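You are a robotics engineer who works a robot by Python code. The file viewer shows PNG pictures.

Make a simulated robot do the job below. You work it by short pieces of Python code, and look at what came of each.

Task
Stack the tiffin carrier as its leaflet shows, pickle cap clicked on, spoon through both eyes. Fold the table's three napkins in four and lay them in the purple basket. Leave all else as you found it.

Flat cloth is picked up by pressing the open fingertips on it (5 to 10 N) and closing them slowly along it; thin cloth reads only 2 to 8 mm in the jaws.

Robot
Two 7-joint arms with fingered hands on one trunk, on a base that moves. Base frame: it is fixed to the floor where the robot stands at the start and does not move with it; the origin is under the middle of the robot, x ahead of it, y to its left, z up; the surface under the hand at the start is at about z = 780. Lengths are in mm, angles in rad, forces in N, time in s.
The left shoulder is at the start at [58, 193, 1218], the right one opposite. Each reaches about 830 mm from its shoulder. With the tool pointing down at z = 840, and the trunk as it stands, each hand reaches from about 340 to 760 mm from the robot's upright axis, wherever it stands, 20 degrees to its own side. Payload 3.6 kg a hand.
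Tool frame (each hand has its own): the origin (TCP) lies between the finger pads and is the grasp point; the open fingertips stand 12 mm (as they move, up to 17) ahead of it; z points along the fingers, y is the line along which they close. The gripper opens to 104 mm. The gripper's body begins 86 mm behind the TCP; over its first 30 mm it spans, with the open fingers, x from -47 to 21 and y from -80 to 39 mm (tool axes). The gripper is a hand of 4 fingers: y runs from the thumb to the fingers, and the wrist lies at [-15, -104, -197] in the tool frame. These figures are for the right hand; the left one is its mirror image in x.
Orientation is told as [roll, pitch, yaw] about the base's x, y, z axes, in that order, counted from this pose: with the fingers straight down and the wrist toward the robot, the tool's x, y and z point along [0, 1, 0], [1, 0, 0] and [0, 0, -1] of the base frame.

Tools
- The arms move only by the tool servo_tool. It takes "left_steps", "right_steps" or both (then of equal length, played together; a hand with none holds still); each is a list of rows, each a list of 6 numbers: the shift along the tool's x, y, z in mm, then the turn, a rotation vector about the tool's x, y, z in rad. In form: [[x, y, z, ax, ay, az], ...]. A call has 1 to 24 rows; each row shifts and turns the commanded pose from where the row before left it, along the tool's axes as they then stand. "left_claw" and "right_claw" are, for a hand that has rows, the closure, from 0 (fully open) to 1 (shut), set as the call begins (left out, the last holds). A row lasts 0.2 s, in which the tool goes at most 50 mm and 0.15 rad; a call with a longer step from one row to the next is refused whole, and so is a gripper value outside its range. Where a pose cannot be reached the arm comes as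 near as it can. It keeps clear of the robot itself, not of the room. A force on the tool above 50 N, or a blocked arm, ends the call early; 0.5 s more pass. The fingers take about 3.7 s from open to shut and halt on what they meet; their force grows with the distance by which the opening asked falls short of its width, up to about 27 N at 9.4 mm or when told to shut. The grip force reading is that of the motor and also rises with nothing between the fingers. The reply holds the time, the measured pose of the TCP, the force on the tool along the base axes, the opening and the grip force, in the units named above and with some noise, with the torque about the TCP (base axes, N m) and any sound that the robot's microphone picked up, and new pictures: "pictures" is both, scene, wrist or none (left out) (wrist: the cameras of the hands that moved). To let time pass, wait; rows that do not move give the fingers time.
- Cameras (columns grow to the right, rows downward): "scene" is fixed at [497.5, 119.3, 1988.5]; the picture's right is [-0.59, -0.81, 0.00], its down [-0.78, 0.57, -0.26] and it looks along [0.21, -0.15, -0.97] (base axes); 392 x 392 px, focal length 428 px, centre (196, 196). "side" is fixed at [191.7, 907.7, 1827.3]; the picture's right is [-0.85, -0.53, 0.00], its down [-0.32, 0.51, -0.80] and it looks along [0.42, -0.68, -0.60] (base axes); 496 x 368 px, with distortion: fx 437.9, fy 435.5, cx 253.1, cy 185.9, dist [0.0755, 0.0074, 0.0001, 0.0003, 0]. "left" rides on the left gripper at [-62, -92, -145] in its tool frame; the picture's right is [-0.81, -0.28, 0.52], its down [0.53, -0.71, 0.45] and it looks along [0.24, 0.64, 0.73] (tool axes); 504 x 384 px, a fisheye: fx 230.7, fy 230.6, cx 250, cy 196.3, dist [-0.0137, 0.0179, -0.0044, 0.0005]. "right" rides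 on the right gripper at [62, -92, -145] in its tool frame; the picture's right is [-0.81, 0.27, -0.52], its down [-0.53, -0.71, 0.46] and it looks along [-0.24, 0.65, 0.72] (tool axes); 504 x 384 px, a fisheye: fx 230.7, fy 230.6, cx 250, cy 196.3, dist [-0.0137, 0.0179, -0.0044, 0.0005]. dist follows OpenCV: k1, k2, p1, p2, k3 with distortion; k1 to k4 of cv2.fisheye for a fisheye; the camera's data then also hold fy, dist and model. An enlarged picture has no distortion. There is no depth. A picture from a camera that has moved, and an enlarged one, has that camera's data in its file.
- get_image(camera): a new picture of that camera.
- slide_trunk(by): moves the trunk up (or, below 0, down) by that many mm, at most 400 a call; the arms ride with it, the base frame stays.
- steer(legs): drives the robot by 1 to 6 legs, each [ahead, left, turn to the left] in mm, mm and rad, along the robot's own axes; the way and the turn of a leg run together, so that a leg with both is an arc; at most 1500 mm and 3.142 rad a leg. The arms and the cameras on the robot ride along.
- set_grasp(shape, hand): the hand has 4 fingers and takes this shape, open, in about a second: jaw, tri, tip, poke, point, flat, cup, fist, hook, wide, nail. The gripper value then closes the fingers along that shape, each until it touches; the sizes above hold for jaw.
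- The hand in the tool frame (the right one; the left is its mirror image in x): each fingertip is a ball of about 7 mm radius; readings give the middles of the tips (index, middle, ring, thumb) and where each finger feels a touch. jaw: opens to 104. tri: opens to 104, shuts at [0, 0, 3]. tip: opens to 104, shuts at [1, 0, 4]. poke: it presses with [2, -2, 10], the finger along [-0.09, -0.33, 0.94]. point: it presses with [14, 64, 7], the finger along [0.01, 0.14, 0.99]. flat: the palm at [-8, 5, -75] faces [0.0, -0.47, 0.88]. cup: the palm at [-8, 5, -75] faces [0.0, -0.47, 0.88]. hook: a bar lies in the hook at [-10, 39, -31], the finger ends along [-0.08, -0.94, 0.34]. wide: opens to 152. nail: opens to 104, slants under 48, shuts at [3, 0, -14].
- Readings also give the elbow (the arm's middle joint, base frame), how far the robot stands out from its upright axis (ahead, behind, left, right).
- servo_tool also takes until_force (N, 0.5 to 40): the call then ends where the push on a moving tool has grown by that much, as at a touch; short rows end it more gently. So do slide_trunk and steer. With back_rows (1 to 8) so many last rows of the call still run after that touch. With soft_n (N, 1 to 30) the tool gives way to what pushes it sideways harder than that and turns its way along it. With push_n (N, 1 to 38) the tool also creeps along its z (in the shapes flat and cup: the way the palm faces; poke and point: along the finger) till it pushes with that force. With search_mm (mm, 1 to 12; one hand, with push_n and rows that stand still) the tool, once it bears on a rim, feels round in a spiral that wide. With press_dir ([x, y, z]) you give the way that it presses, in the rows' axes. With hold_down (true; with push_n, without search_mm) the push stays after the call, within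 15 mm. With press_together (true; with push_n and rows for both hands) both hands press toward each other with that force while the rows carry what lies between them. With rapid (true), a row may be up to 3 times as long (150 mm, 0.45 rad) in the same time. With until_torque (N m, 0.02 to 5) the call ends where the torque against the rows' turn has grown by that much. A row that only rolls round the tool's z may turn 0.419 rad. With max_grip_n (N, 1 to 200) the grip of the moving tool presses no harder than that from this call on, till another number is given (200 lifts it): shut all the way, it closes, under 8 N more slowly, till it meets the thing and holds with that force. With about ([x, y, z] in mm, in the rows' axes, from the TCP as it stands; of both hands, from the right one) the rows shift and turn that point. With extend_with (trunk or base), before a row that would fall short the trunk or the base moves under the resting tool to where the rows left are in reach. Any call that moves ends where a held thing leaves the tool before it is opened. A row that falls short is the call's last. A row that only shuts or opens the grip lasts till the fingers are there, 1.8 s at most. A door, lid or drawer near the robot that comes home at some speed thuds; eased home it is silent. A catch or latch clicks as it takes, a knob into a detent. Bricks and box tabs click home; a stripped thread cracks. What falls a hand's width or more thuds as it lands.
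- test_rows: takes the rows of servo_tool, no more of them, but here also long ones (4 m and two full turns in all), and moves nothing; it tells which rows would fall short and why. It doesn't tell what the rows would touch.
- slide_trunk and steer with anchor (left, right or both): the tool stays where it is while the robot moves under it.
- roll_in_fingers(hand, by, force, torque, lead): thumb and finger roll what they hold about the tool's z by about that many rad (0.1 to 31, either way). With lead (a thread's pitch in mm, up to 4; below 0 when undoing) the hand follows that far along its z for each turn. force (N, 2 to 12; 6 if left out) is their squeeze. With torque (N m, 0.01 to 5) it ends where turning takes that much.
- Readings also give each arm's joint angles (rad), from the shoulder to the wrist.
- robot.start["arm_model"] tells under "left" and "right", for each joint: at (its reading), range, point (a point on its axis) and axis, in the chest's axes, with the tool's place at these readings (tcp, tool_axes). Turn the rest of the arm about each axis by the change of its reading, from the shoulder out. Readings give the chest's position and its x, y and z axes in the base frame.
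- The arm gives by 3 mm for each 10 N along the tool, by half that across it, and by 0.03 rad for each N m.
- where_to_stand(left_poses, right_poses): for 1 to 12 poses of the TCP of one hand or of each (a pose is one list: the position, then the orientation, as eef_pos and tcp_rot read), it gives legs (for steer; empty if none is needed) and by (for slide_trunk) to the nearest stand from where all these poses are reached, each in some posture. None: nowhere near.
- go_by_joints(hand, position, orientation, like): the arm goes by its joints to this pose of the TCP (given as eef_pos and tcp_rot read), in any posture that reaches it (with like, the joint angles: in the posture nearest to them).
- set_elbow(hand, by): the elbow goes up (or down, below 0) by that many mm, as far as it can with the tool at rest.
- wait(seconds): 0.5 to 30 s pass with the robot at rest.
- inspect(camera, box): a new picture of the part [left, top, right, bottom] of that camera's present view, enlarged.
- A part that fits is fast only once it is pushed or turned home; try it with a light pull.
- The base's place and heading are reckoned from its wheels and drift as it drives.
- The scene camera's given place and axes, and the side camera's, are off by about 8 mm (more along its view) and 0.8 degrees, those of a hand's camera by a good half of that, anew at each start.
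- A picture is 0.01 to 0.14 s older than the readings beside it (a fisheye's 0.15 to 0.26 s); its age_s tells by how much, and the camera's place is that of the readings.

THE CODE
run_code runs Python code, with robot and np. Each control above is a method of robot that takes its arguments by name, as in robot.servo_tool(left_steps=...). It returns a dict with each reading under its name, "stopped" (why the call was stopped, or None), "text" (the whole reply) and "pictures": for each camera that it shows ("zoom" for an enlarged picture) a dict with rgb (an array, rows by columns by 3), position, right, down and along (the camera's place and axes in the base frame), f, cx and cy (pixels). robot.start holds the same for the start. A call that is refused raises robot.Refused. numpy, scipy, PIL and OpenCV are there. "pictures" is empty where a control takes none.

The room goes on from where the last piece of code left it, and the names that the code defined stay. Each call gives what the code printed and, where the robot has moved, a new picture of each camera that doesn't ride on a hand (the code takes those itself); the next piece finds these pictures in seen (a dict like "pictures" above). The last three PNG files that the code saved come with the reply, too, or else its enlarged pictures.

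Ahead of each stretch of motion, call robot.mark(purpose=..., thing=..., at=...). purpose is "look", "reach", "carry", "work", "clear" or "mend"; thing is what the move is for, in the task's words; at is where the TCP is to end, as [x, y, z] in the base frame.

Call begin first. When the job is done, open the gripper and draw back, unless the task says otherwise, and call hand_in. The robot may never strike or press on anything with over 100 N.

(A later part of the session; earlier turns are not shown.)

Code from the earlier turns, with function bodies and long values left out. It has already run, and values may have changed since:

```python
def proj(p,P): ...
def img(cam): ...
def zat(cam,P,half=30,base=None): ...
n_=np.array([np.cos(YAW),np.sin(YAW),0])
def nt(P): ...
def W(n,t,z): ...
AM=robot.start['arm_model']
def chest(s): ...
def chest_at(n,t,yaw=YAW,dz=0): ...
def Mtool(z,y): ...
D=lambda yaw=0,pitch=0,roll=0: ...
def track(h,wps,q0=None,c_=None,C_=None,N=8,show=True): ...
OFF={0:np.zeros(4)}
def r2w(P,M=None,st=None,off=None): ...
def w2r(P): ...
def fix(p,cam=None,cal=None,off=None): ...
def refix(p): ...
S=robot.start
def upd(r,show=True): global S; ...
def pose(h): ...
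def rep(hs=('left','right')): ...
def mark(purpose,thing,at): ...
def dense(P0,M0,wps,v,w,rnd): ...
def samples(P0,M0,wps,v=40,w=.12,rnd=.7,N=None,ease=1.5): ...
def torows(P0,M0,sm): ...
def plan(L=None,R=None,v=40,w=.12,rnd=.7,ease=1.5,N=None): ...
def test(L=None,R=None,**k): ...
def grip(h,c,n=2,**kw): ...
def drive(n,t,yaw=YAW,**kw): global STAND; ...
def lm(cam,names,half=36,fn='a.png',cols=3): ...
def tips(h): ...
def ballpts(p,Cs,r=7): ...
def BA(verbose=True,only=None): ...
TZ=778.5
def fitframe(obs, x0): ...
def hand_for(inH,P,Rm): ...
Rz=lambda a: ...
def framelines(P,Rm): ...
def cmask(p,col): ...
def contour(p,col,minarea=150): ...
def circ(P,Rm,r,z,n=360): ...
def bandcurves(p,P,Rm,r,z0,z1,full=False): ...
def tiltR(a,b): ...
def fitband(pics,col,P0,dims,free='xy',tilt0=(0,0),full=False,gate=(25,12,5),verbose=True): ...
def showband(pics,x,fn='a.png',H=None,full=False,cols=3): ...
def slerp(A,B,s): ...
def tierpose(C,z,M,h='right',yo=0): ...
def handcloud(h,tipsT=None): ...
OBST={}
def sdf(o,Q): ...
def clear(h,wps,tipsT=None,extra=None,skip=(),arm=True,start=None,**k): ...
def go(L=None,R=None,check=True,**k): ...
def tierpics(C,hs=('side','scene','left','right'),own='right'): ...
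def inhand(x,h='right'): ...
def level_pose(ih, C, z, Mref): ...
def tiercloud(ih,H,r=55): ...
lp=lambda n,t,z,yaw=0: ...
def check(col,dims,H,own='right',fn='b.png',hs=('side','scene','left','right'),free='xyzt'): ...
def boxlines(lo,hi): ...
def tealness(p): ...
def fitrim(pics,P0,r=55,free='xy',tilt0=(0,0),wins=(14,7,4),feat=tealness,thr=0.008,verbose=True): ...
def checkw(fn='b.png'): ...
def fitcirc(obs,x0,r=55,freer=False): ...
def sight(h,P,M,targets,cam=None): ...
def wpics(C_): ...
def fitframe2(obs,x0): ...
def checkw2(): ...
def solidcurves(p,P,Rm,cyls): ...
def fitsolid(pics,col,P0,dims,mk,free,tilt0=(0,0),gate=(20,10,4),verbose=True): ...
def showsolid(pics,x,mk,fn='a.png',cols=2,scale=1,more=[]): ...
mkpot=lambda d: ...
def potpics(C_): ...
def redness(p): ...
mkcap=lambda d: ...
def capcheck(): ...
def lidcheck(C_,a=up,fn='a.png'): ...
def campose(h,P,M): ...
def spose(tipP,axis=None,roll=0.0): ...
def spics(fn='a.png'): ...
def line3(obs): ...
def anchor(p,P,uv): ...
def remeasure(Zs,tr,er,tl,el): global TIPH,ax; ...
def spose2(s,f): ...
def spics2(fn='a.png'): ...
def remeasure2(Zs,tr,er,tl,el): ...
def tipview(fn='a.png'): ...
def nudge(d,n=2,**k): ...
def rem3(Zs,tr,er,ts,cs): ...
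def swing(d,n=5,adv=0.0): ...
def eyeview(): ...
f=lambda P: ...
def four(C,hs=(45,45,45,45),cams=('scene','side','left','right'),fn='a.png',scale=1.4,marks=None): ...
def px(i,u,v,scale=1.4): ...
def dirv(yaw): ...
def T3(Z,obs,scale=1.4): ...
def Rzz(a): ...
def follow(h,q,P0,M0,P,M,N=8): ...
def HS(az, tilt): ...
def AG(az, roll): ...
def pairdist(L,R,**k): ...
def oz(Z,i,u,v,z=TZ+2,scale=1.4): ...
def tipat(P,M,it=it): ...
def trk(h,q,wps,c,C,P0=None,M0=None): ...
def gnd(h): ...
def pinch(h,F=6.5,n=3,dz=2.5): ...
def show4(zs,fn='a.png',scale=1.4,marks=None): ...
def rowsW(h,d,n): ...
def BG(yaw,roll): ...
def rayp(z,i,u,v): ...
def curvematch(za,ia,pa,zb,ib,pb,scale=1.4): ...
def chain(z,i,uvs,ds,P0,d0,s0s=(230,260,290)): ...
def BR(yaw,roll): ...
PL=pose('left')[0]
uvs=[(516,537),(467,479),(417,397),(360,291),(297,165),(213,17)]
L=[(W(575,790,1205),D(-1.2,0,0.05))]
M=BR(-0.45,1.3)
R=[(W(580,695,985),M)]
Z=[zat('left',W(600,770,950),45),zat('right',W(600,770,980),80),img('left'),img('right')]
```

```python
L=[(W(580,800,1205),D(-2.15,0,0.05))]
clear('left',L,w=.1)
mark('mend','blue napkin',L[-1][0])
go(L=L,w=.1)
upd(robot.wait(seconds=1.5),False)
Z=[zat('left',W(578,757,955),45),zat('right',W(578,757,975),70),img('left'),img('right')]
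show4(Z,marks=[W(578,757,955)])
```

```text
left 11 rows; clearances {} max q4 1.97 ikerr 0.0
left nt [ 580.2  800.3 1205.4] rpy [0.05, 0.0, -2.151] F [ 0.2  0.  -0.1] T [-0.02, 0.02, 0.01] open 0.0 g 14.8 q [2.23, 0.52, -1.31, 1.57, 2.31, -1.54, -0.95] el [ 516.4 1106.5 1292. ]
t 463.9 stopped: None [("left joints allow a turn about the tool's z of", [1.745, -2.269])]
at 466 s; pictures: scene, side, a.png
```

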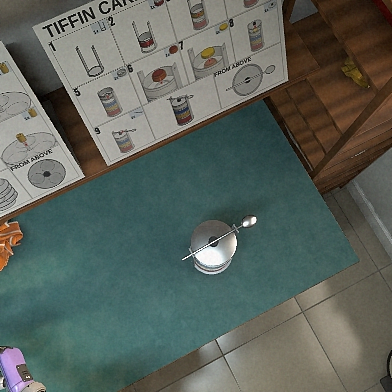

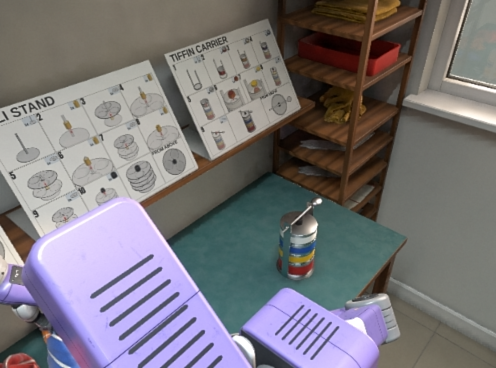

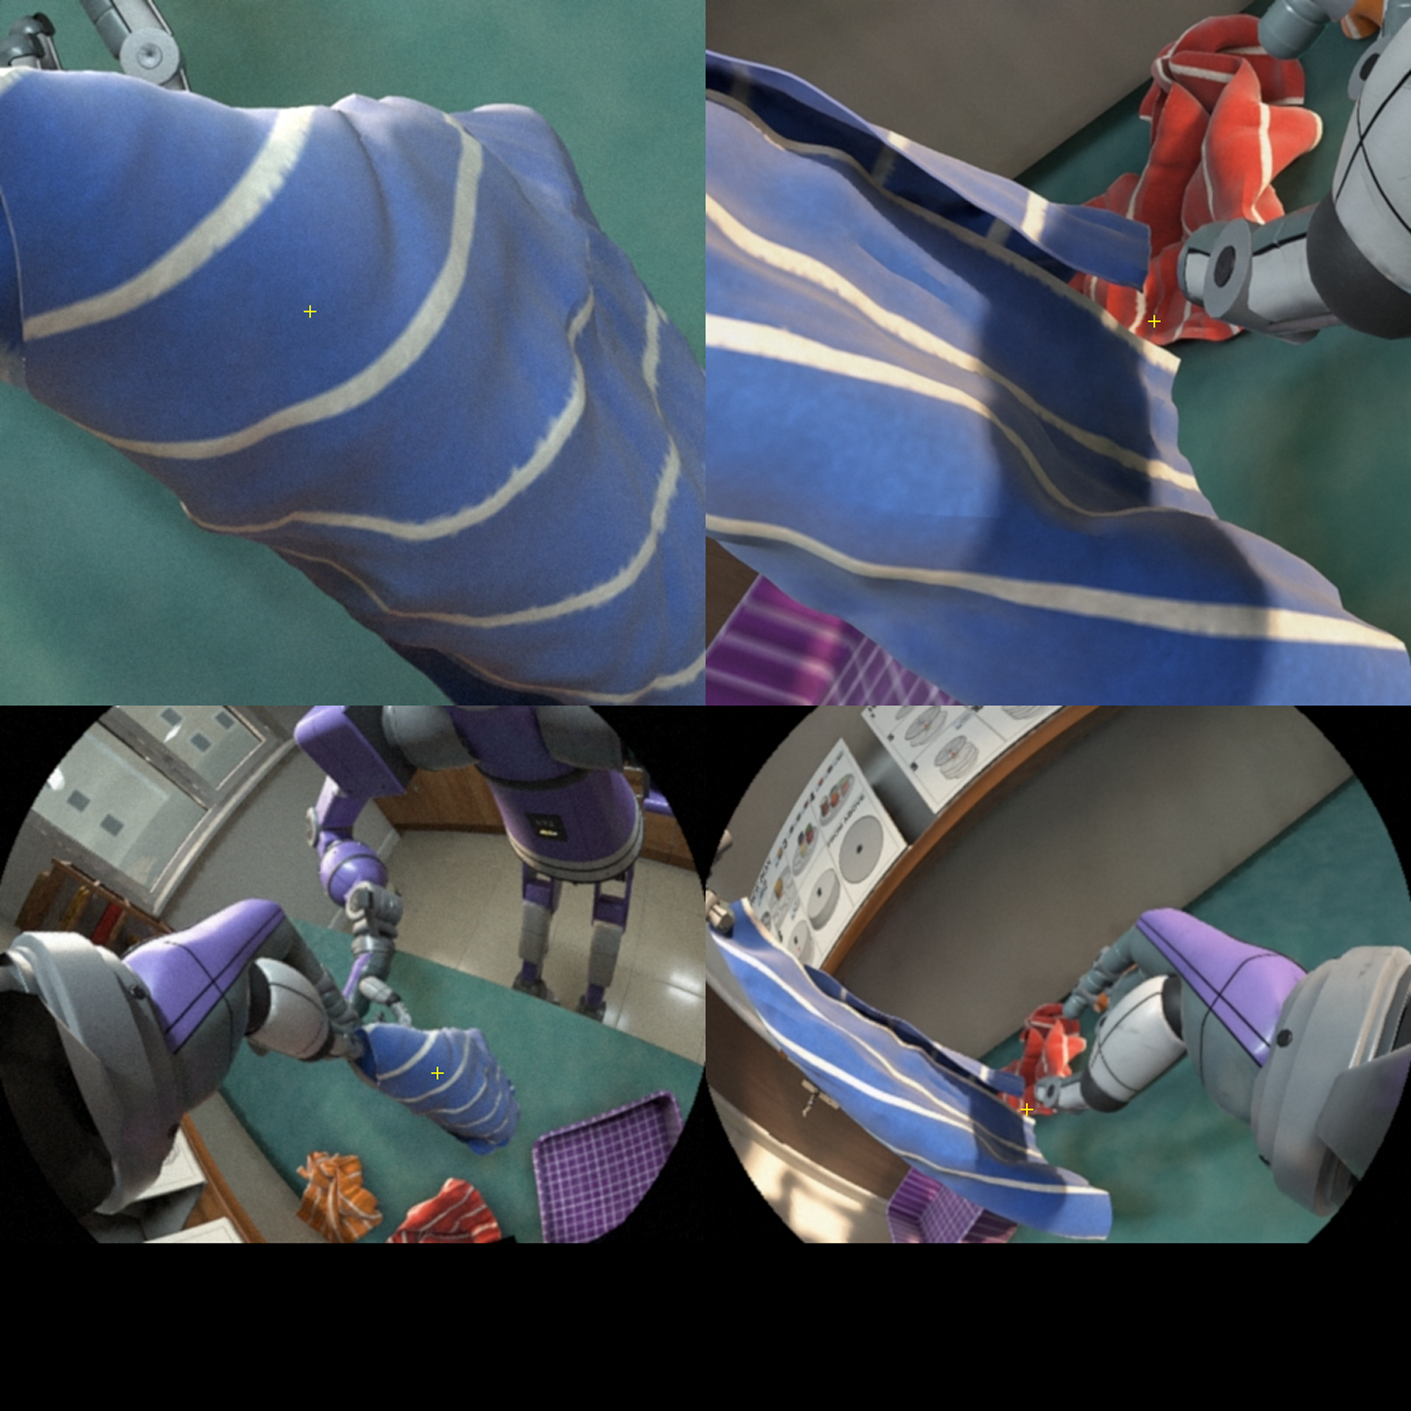

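```python
PL=pose('left')[0]; print(nt(Z[1]['position']))
for nm,uv in [('A',(1145,285)),('A7',(1028,232)),('A6',(890,137)),('A5',(735,60)),('Ahem',(1148,225)),('D',(1180,360)),('D1',(1196,485)),('D2',(1215,517)),('D3',(1400,640))]:
    c,d=rayp(Z[1],1,*uv); print(nm,[ (s,nt(c+d*s).round().tolist(),round(np.linalg.norm(c+d*s-PL))) for s in (190,210,230,250,270)])
Zs=zat('side',W(580,790,1000),40); show4([Zs,zat('right',W(590,765,965),30)])
```

```text
[ 436.5  625.5 1092.6]
A [(190, [555.0, 729.0, 987.0], 231), (210, [568.0, 740.0, 976.0], 238), (230, [580.0, 751.0, 964.0], 246), (250, [593.0, 762.0, 953.0], 255), (270, [605.0, 773.0, 942.0], 265)]
A7 [(190, [562.0, 741.0, 1009.0], 206), (210, [575.0, 753.0, 1000.0], 211), (230, [588.0, 765.0, 991.0], 217), (250, [602.0, 777.0, 982.0], 225), (270, [615.0, 790.0, 974.0], 234)]
A6 [(190, [571.0, 749.0, 1040.0], 173), (210, [585.0, 762.0, 1034.0], 175), (230, [599.0, 775.0, 1029.0], 179), (250, [614.0, 788.0, 1023.0], 185), (270, [628.0, 801.0, 1017.0], 194)]
A5 [(190, [573.0, 756.0, 1070.0], 142), (210, [587.0, 770.0, 1068.0], 141), (230, [602.0, 783.0, 1066.0], 142), (250, [616.0, 797.0, 1063.0], 146), (270, [630.0, 811.0, 1061.0], 153)]
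Ahem [(190, [564.0, 724.0, 992.0], 227), (210, [577.0, 734.0, 981.0], 233), (230, [591.0, 745.0, 971.0], 241), (250, [604.0, 755.0, 960.0], 250), (270, [618.0, 766.0, 950.0], 261)]
D [(190, [544.0, 730.0, 976.0], 243), (210, [555.0, 741.0, 964.0], 250), (230, [567.0, 752.0, 951.0], 259), (250, [578.0, 763.0, 939.0], 269), (270, [589.0, 774.0, 927.0], 280)]
D1 [(190, [526.0, 735.0, 966.0], 254), (210, [535.0, 747.0, 953.0], 262), (230, [545.0, 758.0, 939.0], 272), (250, [554.0, 770.0, 926.0], 282), (270, [564.0, 781.0, 913.0], 294)]
D2 [(190, [521.0, 734.0, 962.0], 259), (210, [530.0, 746.0, 948.0], 267), (230, [539.0, 757.0, 934.0], 277), (250, [548.0, 769.0, 921.0], 288), (270, [557.0, 780.0, 907.0], 300)]
D3 [(190, [503.0, 715.0, 938.0], 291), (210, [510.0, 724.0, 922.0], 302), (230, [517.0, 733.0, 906.0], 313), (250, [523.0, 743.0, 890.0], 326), (270, [530.0, 752.0, 873.0], 339)]
at 466 s; pictures: a.png
```

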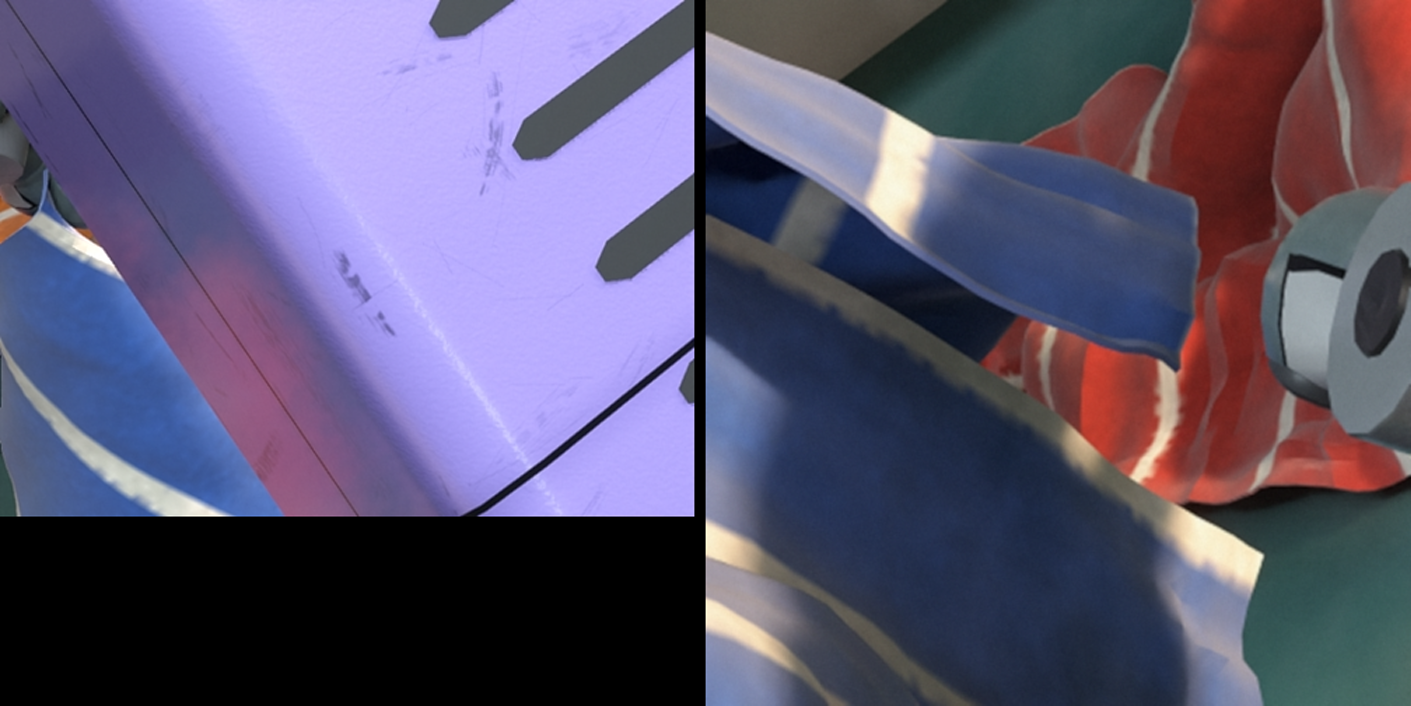

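```python
M=BR(-0.82,1.3); G=W(605,764.5,971); Pp=G-45*M[:,2]+8*M[:,1]
R=[(Pp,M)]
clear('right',R,v=20); test(R=R+[(G,M)],v=20)
Zold=Z
mark('reach','blue napkin',G)
go(R=R,rc=1-32/104,v=20,hold=2)
Z=[Zold[1],zat('right',W(590,760,975),70),img('left'),img('right')]
show4(Z,marks=[W(590,759,956)])
```

```text
right 5 rows; clearances {} max q4 2.49 ikerr 0.0
7 rows every row is in reach
right fingertips at the last pose, as now bent (base frame): [[738.0, 636.0, 970.0], [678.0, 634.0, 975.0], [666.0, 630.0, 962.0], [706.0, 683.0, 970.0]]
right nt [578.3 729.2 983.3] rpy [1.3, 0.007, -0.821] F [-0.1  0.3  0.3] T [-0.02, 0.03, -0.06] open 33.8 g 0.0 q [0.33, 0.63, -0.83, 2.48, 2.38, 1.12, -0.68] el [226.2 430.6 951. ]
t 467.4 stopped: None [('left_mean force', [0.04, -0.21, -0.24]), ('right_mean force', [-0.22, 0.11, 0.29]), ("right joints allow a turn about the tool's z of", [0.175, -4.712])]
at 468 s; pictures: scene, side, a.png
```

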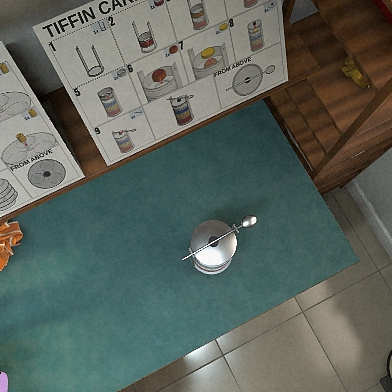

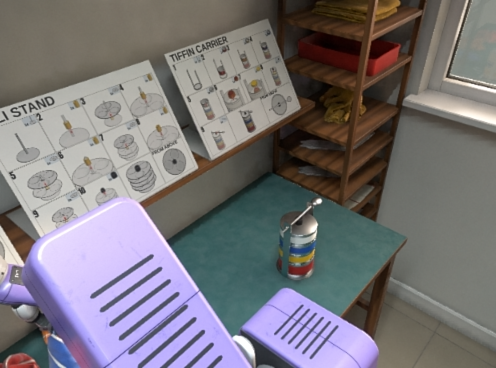

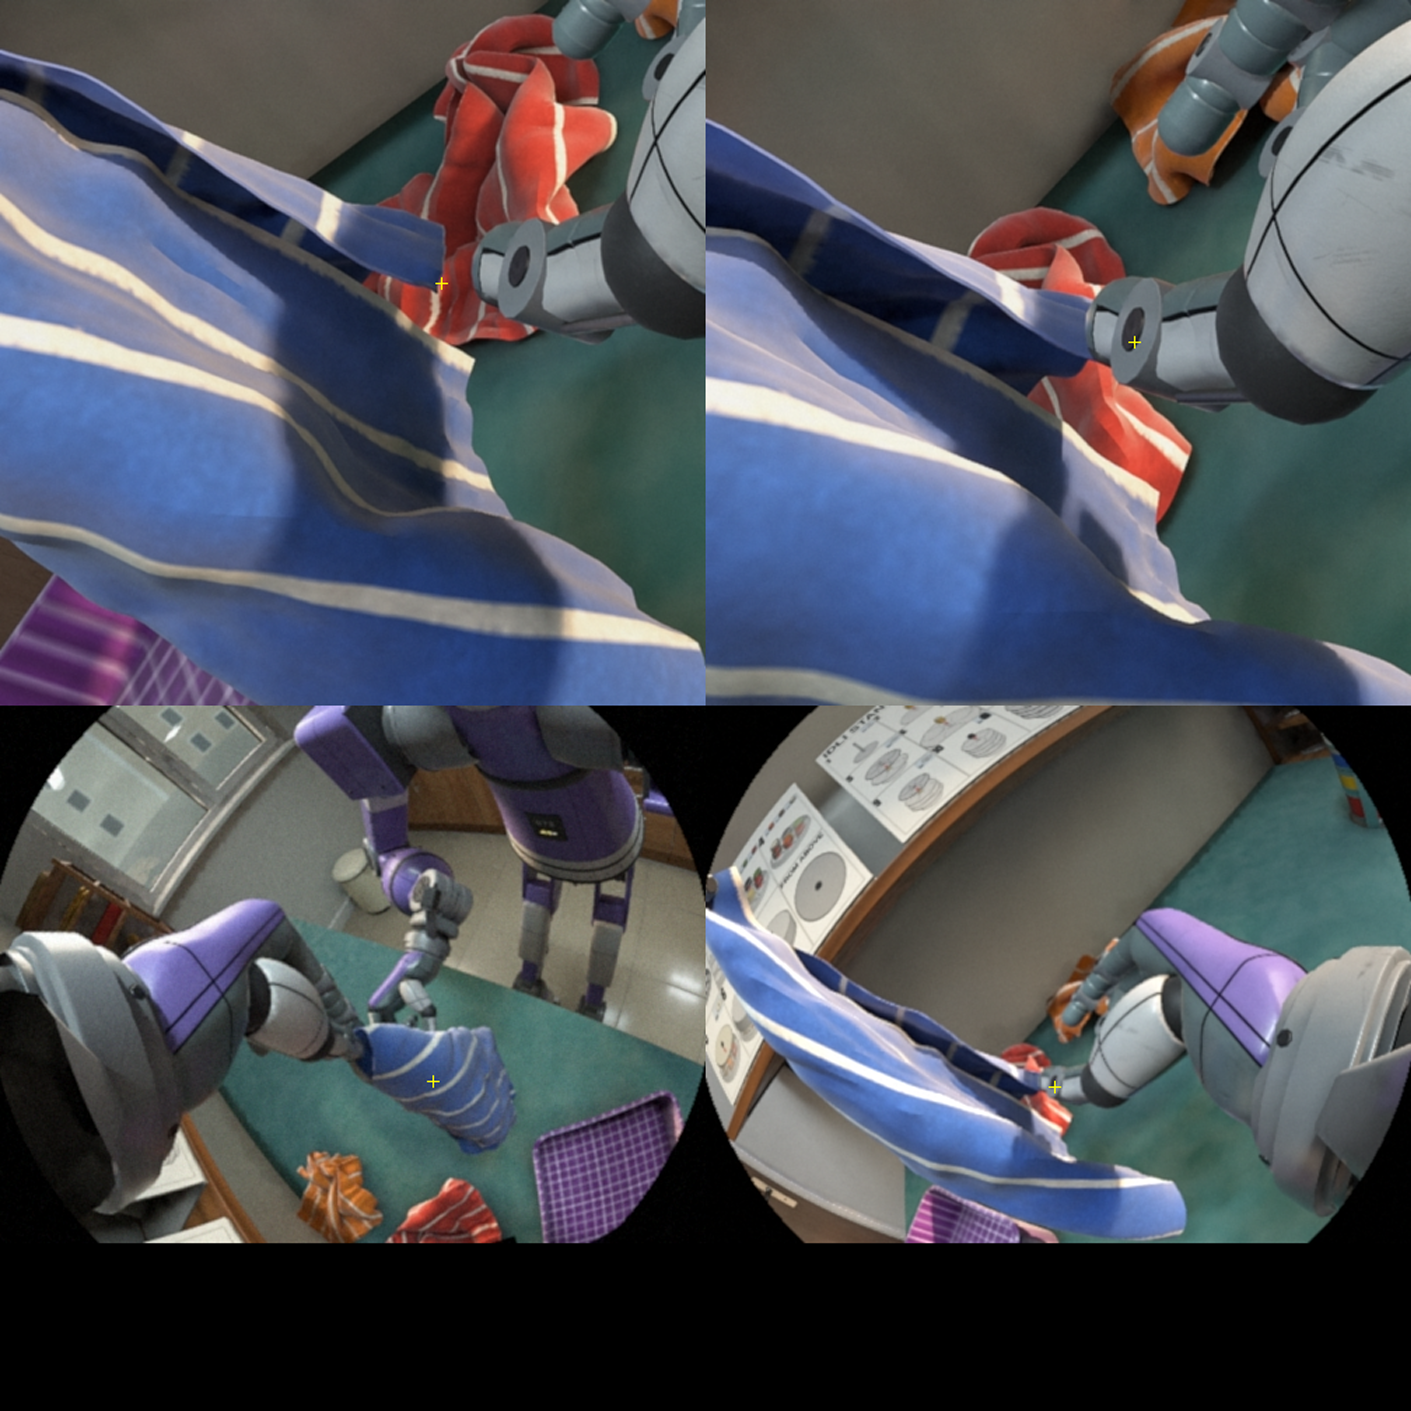

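```python
A7=T3(Z,{0:(322,232),1:(1018,309)})
A6=T3(Z,{0:(184,137),1:(833,212)})
Dc=T3(Z,{0:(474,360),1:(1159,491)})
print('edge'); _=curvematch(Z[1],1,[(1050,335),(1085,358)],Z[0],0,[(322,232),(365,258),(410,276),(440,286)])
print('stripe7'); _=curvematch(Z[1],1,[(1010,290),(1003,278)],Z[0],0,[(322,232),(328,212),(333,196)])
P,M=pose('right'); print(S['right_fingertips'],nt(tips('right')[3]))
c,d=rayp(Z[0],0,440,286)
for s in range(220,280,10): print(s,nt(c+d*s).round(),round(np.linalg.norm(c+d*s-A7),1),proj(Z[1],c+d*s)[0]*1.4+[706,0])
```

```text
[589.  767.2 987.5] [2.8, 2.8]
[ 600.3  776.3 1026. ] [2.2, 2.2]
[603.6 788.4 909.7] [1.2, 1.2]
edge
(1050, 335) -> (373, 261) [594. 770. 971.] 0.1
(1085, 358) -> (410, 276) [599. 771. 956.] 0.0
stripe7
(1010, 290) -> (322, 232) [587. 765. 991.] 0.9
(1003, 278) -> (323, 227) [588. 764. 992.] 0.0
[[0.1, 22.0, 2.6], [-8.9, -3.9, -47.2], [-25.2, -6.6, -54.5], [-0.3, -23.6, 3.6]] [564.7 748.8 982.2]
220 [574. 746. 970.] 31.6 [1162.4  305.9]
230 [580. 751. 964.] 29.5 [1150.5  322.7]
240 [586. 757. 959.] 30.8 [1139.4  338.3]
250 [592. 762. 953.] 34.9 [1129.1  352.8]
260 [599. 768. 948.] 41.2 [1119.6  366.2]
270 [605. 773. 942.] 48.7 [1110.7  378.7]
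at 468 s; pictures: none, as the robot has not moved
```

```python
M=BR(-0.85,1.3); G=W(617,767.5,968)
R=[(W(590,759,972),M),(G,M)]
mark('reach','blue napkin',G)
go(R=R,v=15,hold=2)
Z=[zat('right',G,45),img('right')]
show4(Z,marks=[W(597,766,950),W(594,770,971)])
```

```text
right nt [616.9 767.1 967.3] rpy [1.297, -0.004, -0.85] F [-0.2 -0.   0.4] T [-0.02, 0.06, -0.03] open 33.8 g 0.2 q [0.44, 0.44, -0.87, 2.29, 2.36, 1.13, -0.72] el [255.9 481.6 926. ]
t 469.3 stopped: None [('left_mean force', [0.02, -0.21, -0.24]), ('right_mean force', [-0.21, 0.04, 0.39]), ("right joints allow a turn about the tool's z of", [0.698, -4.014])]
at 470 s; pictures: scene, side, a.png
```

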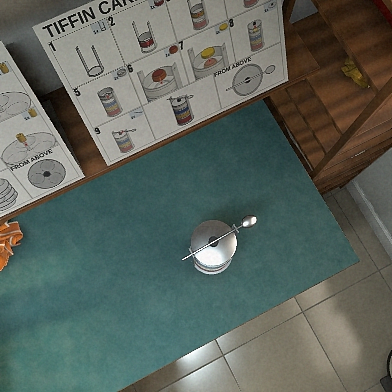

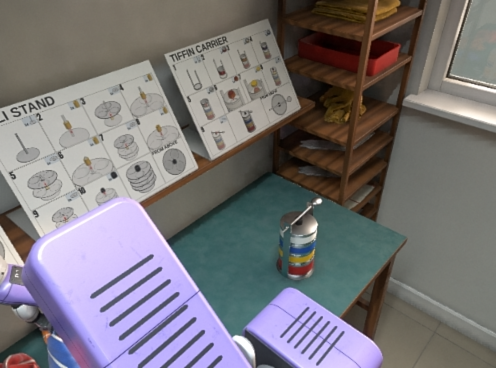

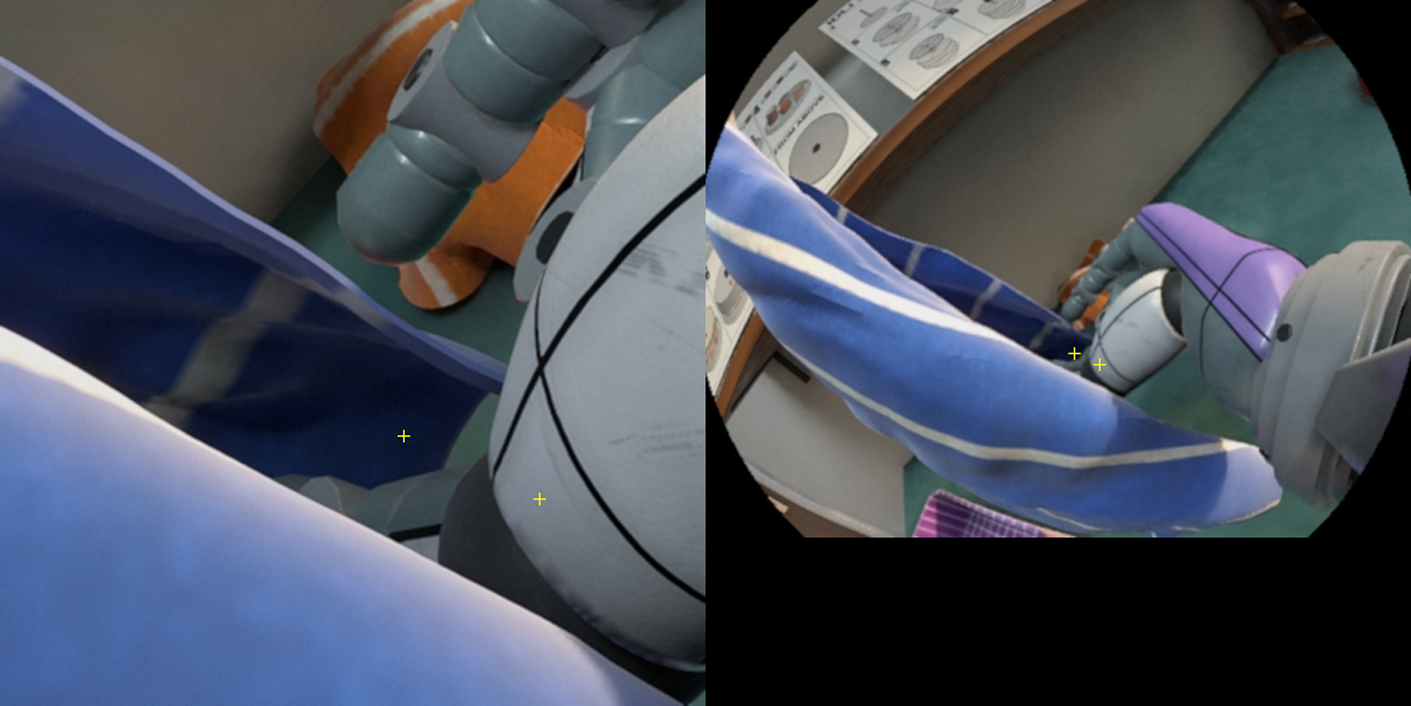

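```python
P,M=pose('right'); print(M.T@(np.array(Z[0]['position'])-P))
for nm,uv in [('s7',(325,282)),('s6',(15,68)),('corner?',(505,385)),('hem',(445,465))]:
    c,d=rayp(Z[0],0,*uv); print(nm,[ (s,(M.T@(c+d*s-P)).round().tolist(),round(nt(c+d*s)[2])) for s in (150,165,180,195)])
```

```text
[  70.3  -98.6 -150.1]
s7 [(150, [20.0, -19.0, -33.0], 996), (165, [15.0, -11.0, -22.0], 988), (180, [10.0, -3.0, -10.0], 980), (195, [5.0, 5.0, 2.0], 972)]
s6 [(150, [52.0, -13.0, -28.0], 1025), (165, [50.0, -4.0, -16.0], 1020), (180, [49.0, 4.0, -4.0], 1015), (195, [47.0, 13.0, 8.0], 1010)]
corner? [(150, [4.0, -22.0, -39.0], 981), (165, [-3.0, -15.0, -28.0], 972), (180, [-10.0, -7.0, -17.0], 963), (195, [-16.0, 1.0, -6.0], 953)]
hem [(150, [5.0, -29.0, -34.0], 981), (165, [-2.0, -22.0, -23.0], 972), (180, [-8.0, -15.0, -11.0], 962), (195, [-15.0, -8.0, 0.0], 953)]
at 470 s; pictures: none, as the robot has not moved
```

```python
upd(robot.servo_tool(right_steps=[[0]*6],right_claw=1.0,max_grip_n=15),False); rep(['right']); print(S['right_fingertips'])
L=[(W(560,830,1170),D(-1.2,0,-0.1)),(W(545,830,1115),BG(-0.35,0.35))]
R=[(W(585,680,1020),BR(-0.3,0.9)),(W(545,585,1115),BR(0.35,0.2))]
pairdist(L,R,v=30); clear('left',L,v=30); clear('right',R,v=30); test(L,R,v=30)
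Z=[zat('right',G,45),img('right')]
show4(Z)
```

```text
right nt [617.  767.2 967.4] rpy [1.297, -0.004, -0.85] F [-0.2 -0.   0.5] T [-0.03, 0.06, -0.01] open 0.0 g 14.6 q [0.44, 0.44, -0.87, 2.29, 2.36, 1.13, -0.72] el [255.9 481.6 926. ]
t 474.6 stopped: None [('left_mean force', [0.03, -0.2, -0.26]), ('right_mean force', [-0.23, -0.01, 0.39]), ("right joints allow a turn about the tool's z of", [0.698, -4.014])]
[[1.9, 4.2, 4.2], [-9.7, -3.6, -51.3], [-25.4, -7.1, -59.4], [0.3, -5.8, 3.5]]
[239, 230, 223, 217, 214, 213, 213, 213, 213, 211, 212, 214, 218, 224, 232, 241, 245]
left 17 rows; clearances {} max q4 2.43 ikerr 0.0
right 16 rows; clearances {} max q4 2.49 ikerr 87.1
17 rows right hand would fall short: row 5, 6, 7, 8, 9, 10, 11, 12, 13, 14, 15, 16, 17 (row 5: joint 4, 5 at its end (1 is at the shoulder); short by 16.0 mm and 0.105 rad; another posture of the arm reaches the last pose; with extend_with the robot looks for a place from which the rows are in reach)
left fingertips at the last pose, as now bent (base frame): [[672.0, 727.0, 1112.0], [685.0, 757.0, 1167.0], [691.0, 773.0, 1168.0], [669.0, 736.0, 1109.0]]
right fingertips at the last pose, as now bent (base frame): [[635.0, 493.0, 1111.0], [632.0, 469.0, 1170.0], [633.0, 452.0, 1173.0], [625.0, 489.0, 1111.0]]
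at 476 s; pictures: scene, side, a.png
```

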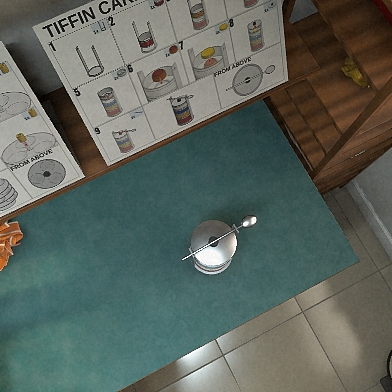

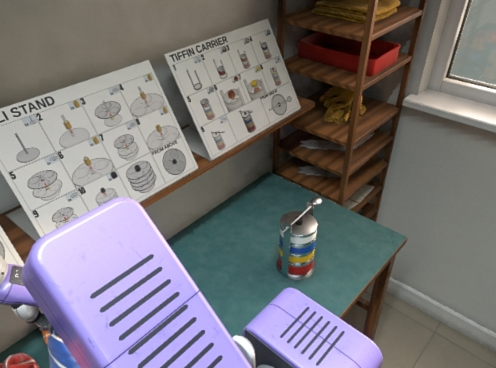

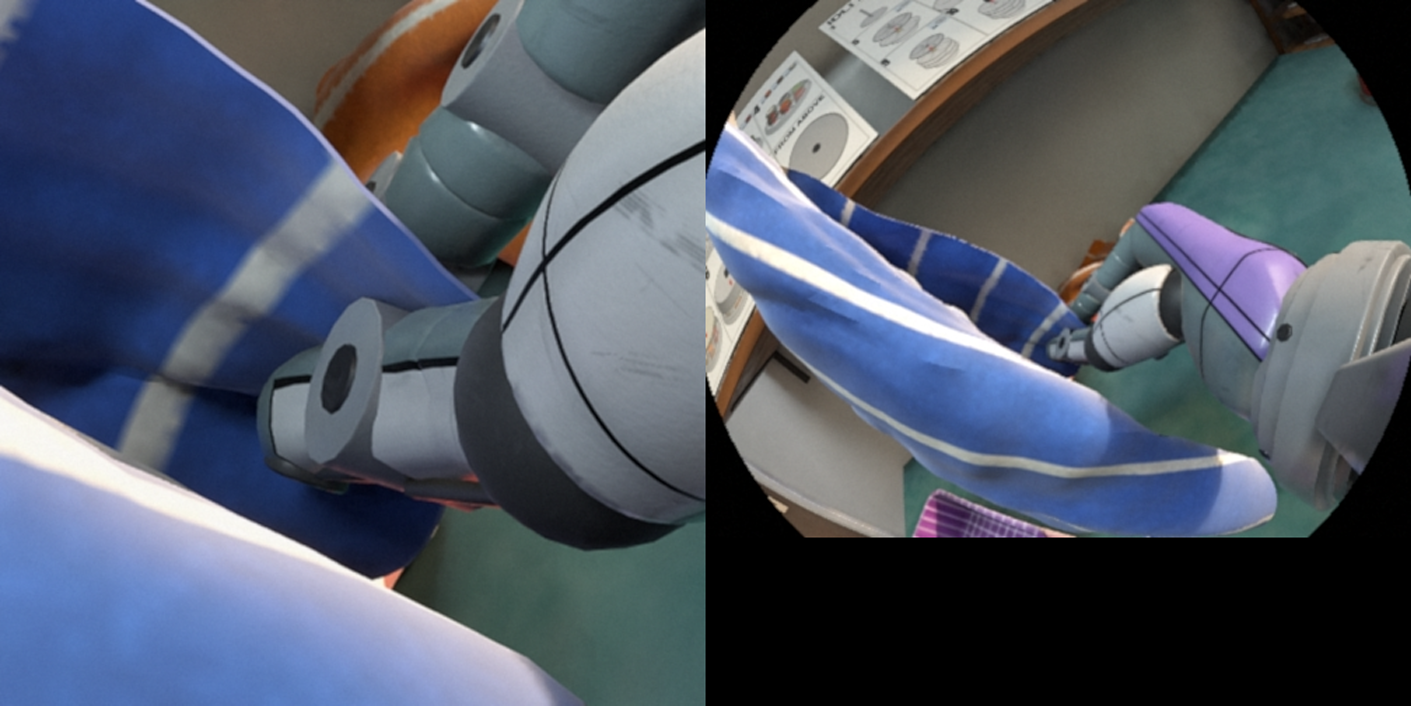

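```python
print(OFF, S['stands out'], S['robot x, y, heading'])
Z=[zat('scene',W(378,480,TZ),50),zat('side',W(378,-200,TZ),40),zat('left',W(378,780,TZ),80),img('left')]
show4(Z,marks=[W(378,t,TZ) for t in (-261,-100,300,400,500,600,700,800,900,1000)])
for h in ('left','right'): print(h,np.round(AM[h]['range'],2).tolist())
```

```text
{0: array([0., 0., 0., 0.]), 1: array([-3.6,  2.4,  0.1,  0. ]), 2: array([-1.4, 11.9,  0.1,  0. ]), 3: array([-1.7, 12.3,  0. ,  0. ])} [530.0, 260.0, 400.0, 380.0] [291.4, 755.0, -0.168]
left [[-1.15, 2.97], [-0.4, 2.57], [-2.57, 2.57], [0.03, 2.51], [-2.86, 2.86], [-2.01, 2.01], [-3.0, 3.0]]
right [[-1.15, 2.97], [-0.4, 2.57], [-2.57, 2.57], [0.03, 2.51], [-2.86, 2.86], [-2.01, 2.01], [-3.0, 3.0]]
at 476 s; pictures: a.png
```

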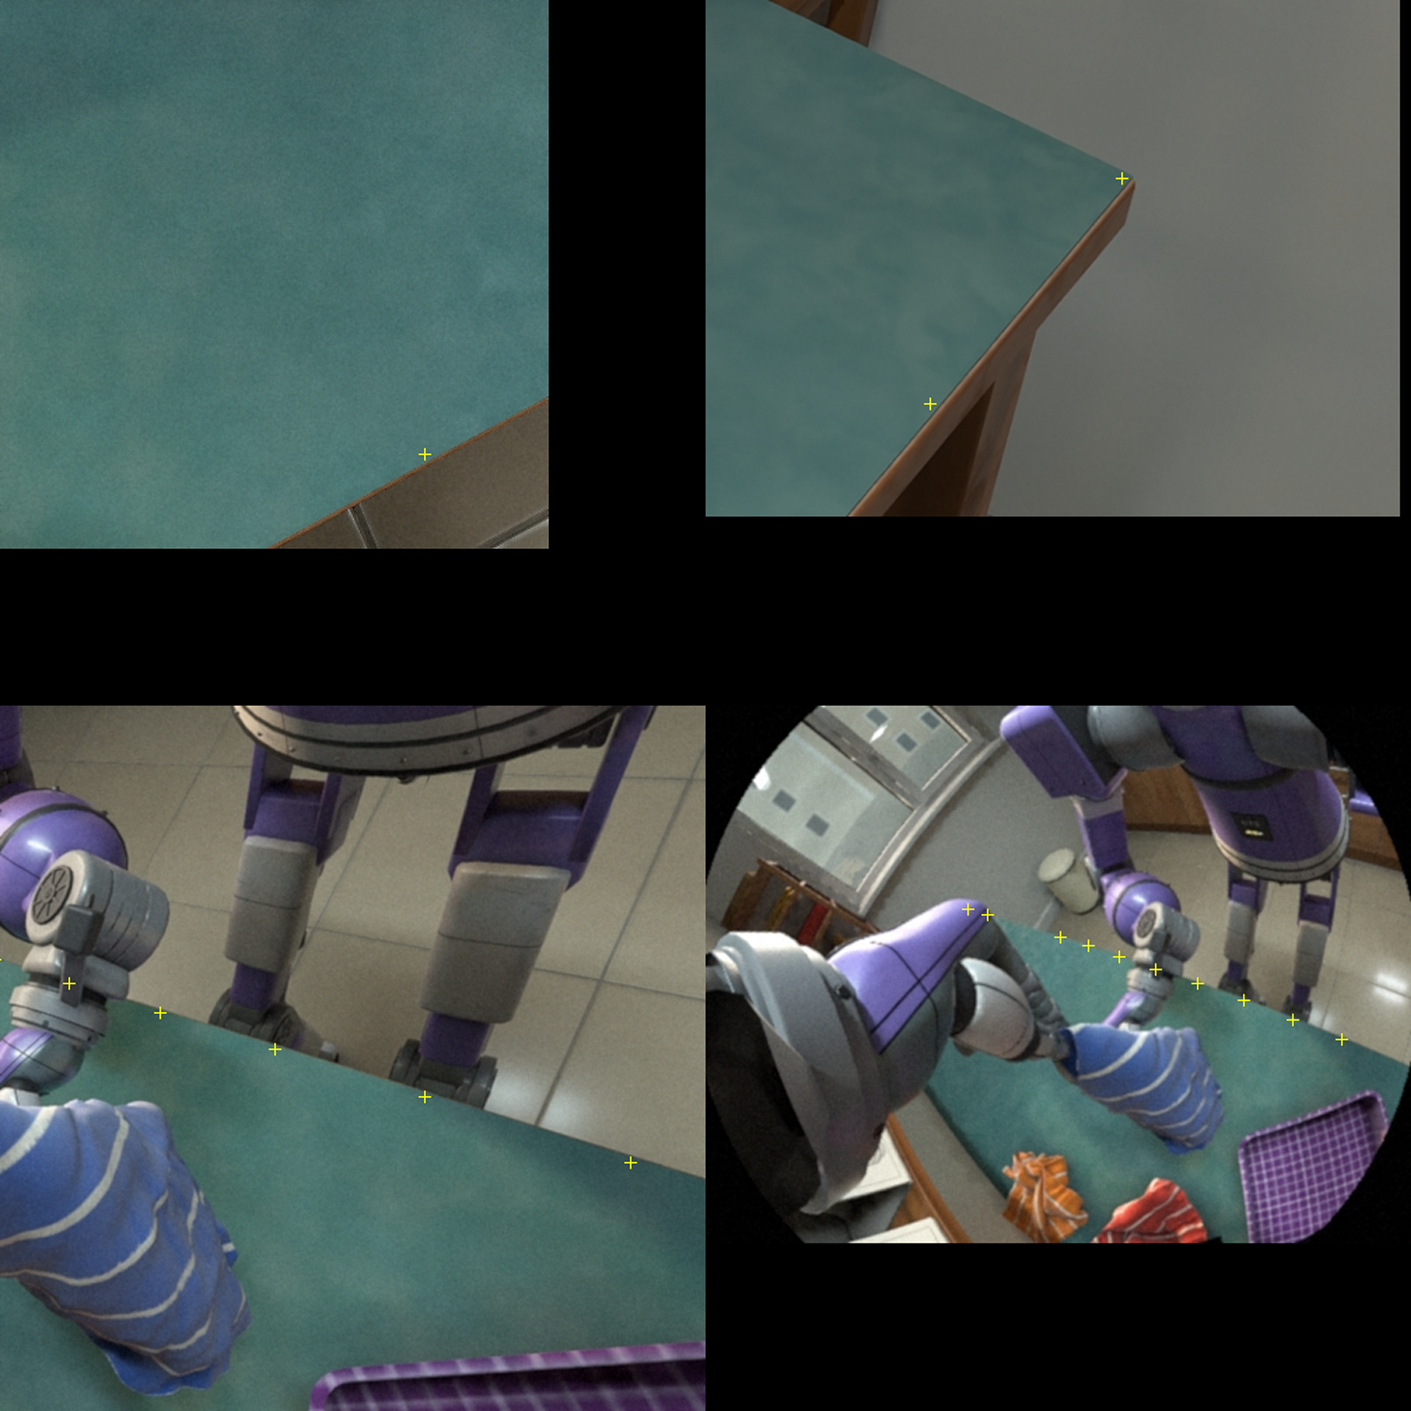

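```python
for uv in [(700,1177),(500,1111),(200,1018)]: print(nt(oz(Z,2,*uv,z=TZ)))
for uv in [(540,402),(280,545)]: print(nt(oz(Z,0,*uv,z=TZ)))
for uv in [(1135,183),(850,515)]: print(nt(oz(Z,1,*uv,z=TZ)))
E=371.; T=770.
c_,C_=r2w(*chest(S)); print(nt(c_))
sh=-150*n_
def MM(h,yaw,pitch=0,roll=0): return D(-yaw,pitch,-roll) if h=='left' else D(yaw,pitch,roll)   # mirrored poses: yaw inward, roll leaning inward
for h,sg in (('left',1),('right',-1)):
    q=np.array(S[h+'_joint angles'])
    w=[('via',W(520,T+60,1170),D(-1.3,0,-0.1))] if h=='left' else [('via',W(520,640,985),BR(0.1,0.9))]
    w+=[('hang',W(E+15,T+sg*135,1105),MM(h,0.55,0.3,0.1)),('low',W(E-3,T+sg*135,1034),MM(h,0.55,0.3,0.1)),('arc',W(E+90,T+sg*135,1004),MM(h,0.5,0.3,0.1)),('far',W(E+150,T+sg*135,895),MM(h,0.5,0.1,0.1)),('back',W(E,T+sg*135,800),MM(h,0.5,-0.35,0.1))]
    trk(h,q,w,c_+sh,C_)
```

```text
[ 373.7 1026.6  778.5]
[371.4 938.7 778.5]
[371.8 735.5 778.5]
[374.  340.6 778.5]
[372.7 478.8 778.5]
[ 372.7 -261.3  778.5]
[373.9 -31.1 778.5]
[ 207.3  789.9 1224.8]
left via 0.0 [2.25, 0.64, -1.49, 1.53, 2.1, -1.24, -0.36] el [ 335. 1145. 1289.] wr [ 525.  940. 1365.]
left hang 0.0 [2.46, 0.97, -1.72, 2.25, 1.76, -1.28, 0.79] el [ 257. 1223. 1304.] wr [ 368.  957. 1322.]
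left low 0.0 [2.33, 1.01, -1.82, 2.38, 1.53, -1.17, 0.9] el [ 259. 1230. 1275.] wr [ 350.  957. 1251.]
left arc 0.0 [2.23, 0.87, -1.86, 2.04, 1.51, -1.09, 0.74] el [ 295. 1202. 1263.] wr [ 440.  956. 1221.]
left far 0.0 [1.96, 0.84, -1.93, 1.87, 1.13, -0.73, 0.78] el [ 306. 1196. 1202.] wr [ 463.  976. 1099.]
left back 0.0 [1.06, 1.15, -1.68, 2.23, -0.58, -0.66, 1.68] el [ 169. 1254. 1091.] wr [ 243. 1014.  947.]
right via 0.0 [2.2, 1.15, -2.25, 1.89, 2.82, -0.17, -0.27] el [ 222.  321. 1231.] wr [ 432.  466. 1096.]
right hang 0.0 [2.95, 0.97, -2.3, 2.25, 1.93, -1.03, 0.57] el [ 200.  352. 1365.] wr [ 368.  583. 1322.]
right low 0.0 [2.84, 0.99, -2.41, 2.38, 1.66, -0.89, 0.73] el [ 212.  347. 1344.] wr [ 350.  583. 1251.]
right arc 0.0 [2.62, 0.82, -2.37, 2.03, 1.73, -0.79, 0.59] el [ 269.  382. 1336.] wr [ 441.  584. 1221.]
right far 0.0 [2.29, 0.78, -2.4, 1.85, 1.26, -0.43, 0.8] el [ 305.  391. 1269.] wr [ 463.  564. 1099.]
right back 0.0 [1.22, 1.24, -1.86, 2.2, -0.73, -0.57, 1.88] el [ 160.  311. 1123.] wr [243. 526. 947.]
at 476 s; pictures: none, as the robot has not moved
```

```python
E=372.5; OBST['table']=('box',[E,-261,735],[992,1253,778.5]); dn=150; dt=20
for vn,vz,vy,vr in [(590,975,0.1,0.9),(600,990,0.3,0.8),(610,990,0.2,0.7)]:
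    L=[(W(560,850,1175),D(-1.3,0,-0.1)),(W(E+15+dn,T+dt+128,1105),MM('left',0.55,0.3,0.1))]
    R=[(W(vn,700,vz),BR(vy,vr)),(W(E+15+dn,T+dt-128,1105),MM('right',0.55,0.3,0.1))]
    pairdist(L,R,v=30); test(L,R,v=30)
```

```text
[242, 240, 239, 238, 239, 240, 242, 245, 249, 246, 237, 231, 227, 226, 228, 233, 241, 252, 256]
19 rows right hand would fall short: row 11, 12, 13, 14, 15, 16, 17, 18, 19 (row 11: joint 3, 5 at its end (1 is at the shoulder); short by 15.0 mm and 0.105 rad; another posture of the arm reaches the last pose; with extend_with the robot looks for a place from which the rows are in reach)
left fingertips at the last pose, as now bent (base frame): [[678.0, 817.0, 1101.0], [700.0, 820.0, 1161.0], [711.0, 833.0, 1167.0], [677.0, 827.0, 1102.0]]
right fingertips at the last pose, as now bent (base frame): [[638.0, 570.0, 1100.0], [655.0, 558.0, 1160.0], [662.0, 543.0, 1166.0], [630.0, 564.0, 1103.0]]
[241, 238, 236, 234, 233, 233, 233, 234, 236, 238, 239, 234, 228, 226, 227, 232, 240, 251, 256]
19 rows every row is in reach
left fingertips at the last pose, as now bent (base frame): [[678.0, 817.0, 1101.0], [700.0, 820.0, 1161.0], [711.0, 833.0, 1167.0], [677.0, 827.0, 1102.0]]
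right fingertips at the last pose, as now bent (base frame): [[638.0, 570.0, 1100.0], [655.0, 558.0, 1160.0], [662.0, 543.0, 1166.0], [630.0, 564.0, 1103.0]]
[241, 238, 236, 234, 234, 234, 234, 236, 238, 240, 240, 236, 229, 227, 228, 232, 240, 251, 256]
19 rows right hand would fall short: row 10, 11, 12, 13, 14, 15, 16, 17, 18, 19 (row 10: joint 3, 5 at its end (1 is at the shoulder); short by 6.0 mm and 0.087 rad; another posture of the arm reaches the last pose; with extend_with the robot looks for a place from which the rows are in reach)
left fingertips at the last pose, as now bent (base frame): [[678.0, 817.0, 1101.0], [700.0, 820.0, 1161.0], [711.0, 833.0, 1167.0], [677.0, 827.0, 1102.0]]
right fingertips at the last pose, as now bent (base frame): [[638.0, 570.0, 1100.0], [655.0, 558.0, 1160.0], [662.0, 543.0, 1167.0], [630.0, 564.0, 1103.0]]
at 476 s; pictures: scene, side
```

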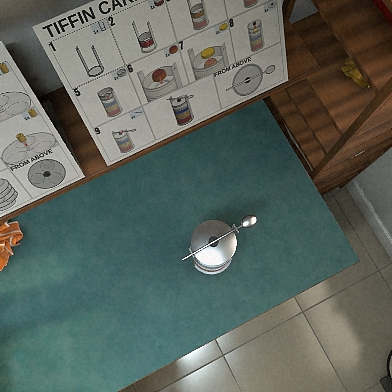

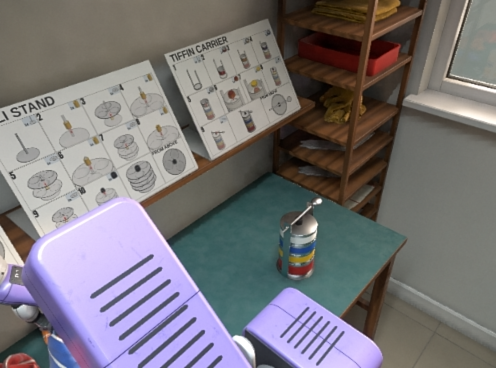

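```python
def foldpath(h,T,hw,dn=0):
    sg=1 if h=='left' else -1
    return [(W(E-3+dn,T+sg*hw,1034),MM(h,0.55,0.3,0.1)),(W(E+90+dn,T+sg*hw,1004),MM(h,0.5,0.3,0.1)),(W(E+150+dn,T+sg*hw,895),MM(h,0.5,0.1,0.1)),(W(E+dn,T+sg*hw,800),MM(h,0.5,-0.3,0.1))]
Ls=[(W(560,850,1175),D(-1.3,0,-0.1)),(W(E+15+dn,790+128,1105),MM('left',0.55,0.3,0.1))]
Rs=[(W(598,700,990),BR(0.4,0.85)),(W(E+15+dn,790-128,1105),MM('right',0.55,0.3,0.1))]
pairdist(Ls,Rs,v=30)
def testlong(L=None,R=None):
    a={}
    for h,x in (('left',L),('right',R)):
        if x: a[h+'_steps']=torows(*pose(h),x)
    print(robot.test_rows(**a)['text'].split('\n')[0])
testlong(Ls+foldpath('left',790,135,dn),Rs+foldpath('right',790,135,dn))
test(Ls,Rs,v=30)
```

```text
[241, 238, 236, 234, 233, 233, 233, 233, 235, 237, 238, 238, 233, 228, 226, 228, 233, 241, 251, 256]
every row is in reach
20 rows every row is in reach
left fingertips at the last pose, as now bent (base frame): [[678.0, 817.0, 1101.0], [700.0, 820.0, 1161.0], [711.0, 833.0, 1166.0], [678.0, 827.0, 1102.0]]
right fingertips at the last pose, as now bent (base frame): [[638.0, 570.0, 1100.0], [655.0, 558.0, 1160.0], [662.0, 543.0, 1166.0], [630.0, 564.0, 1103.0]]
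at 476 s; pictures: scene, side
```

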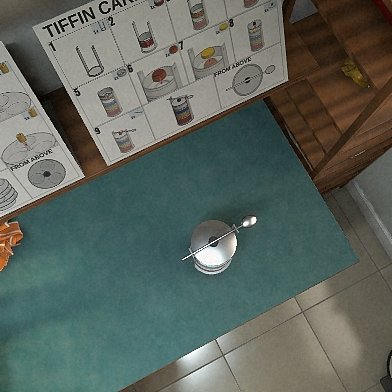

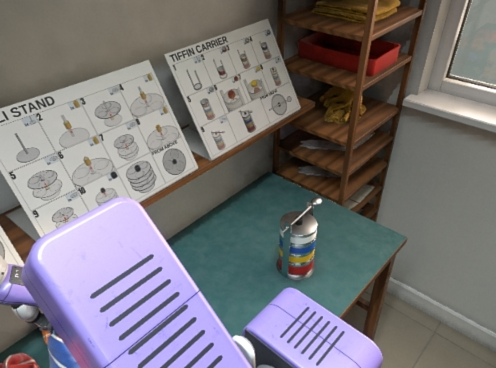

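```python
Ls[-1]=(W(E+15+dn,780+128,1110),Ls[-1][1]); Rs[-1]=(W(E+15+dn,780-128,1110),Rs[-1][1])
pairdist(Ls,Rs,v=30)
mark('work','blue napkin',Ls[-1][0])
go(Ls,Rs,v=30,hold=3)
Z=[zat('left',W(540,780,980),130),zat('right',W(540,780,980),130),img('left'),img('right')]
show4(Z)
```

```text
[241, 238, 236, 234, 233, 233, 233, 233, 235, 237, 238, 237, 232, 227, 225, 227, 232, 240, 251, 256]
left nt [ 537.3  907.2 1109.8] rpy [-0.099, 0.3, -0.552] F [ 0.1 -2.1  0.5] T [0.08, 0.0, 0.01] open 0.0 g 15.3 q [2.44, 0.98, -1.69, 2.24, 1.77, -1.3, 0.78] el [ 423.4 1220.  1303. ]
right nt [ 537.3  651.9 1109.7] rpy [0.098, 0.298, 0.549] F [0.1 1.4 0.2] T [0.0, 0.01, 0.0] open 0.0 g 15.5 q [2.94, 0.9, -2.28, 2.24, 1.95, -1.0, 0.61] el [ 361.9  362.2 1379. ]
t 480.4 stopped: None [('left_mean force', [-0.19, -2.14, 0.34]), ('right_mean force', [0.22, 1.47, 0.18]), ("left joints allow a turn about the tool's z of", [3.316, -2.793]), ("right joints allow a turn about the tool's z of", [2.793, -3.316])]
at 481 s; pictures: scene, side, a.png
```

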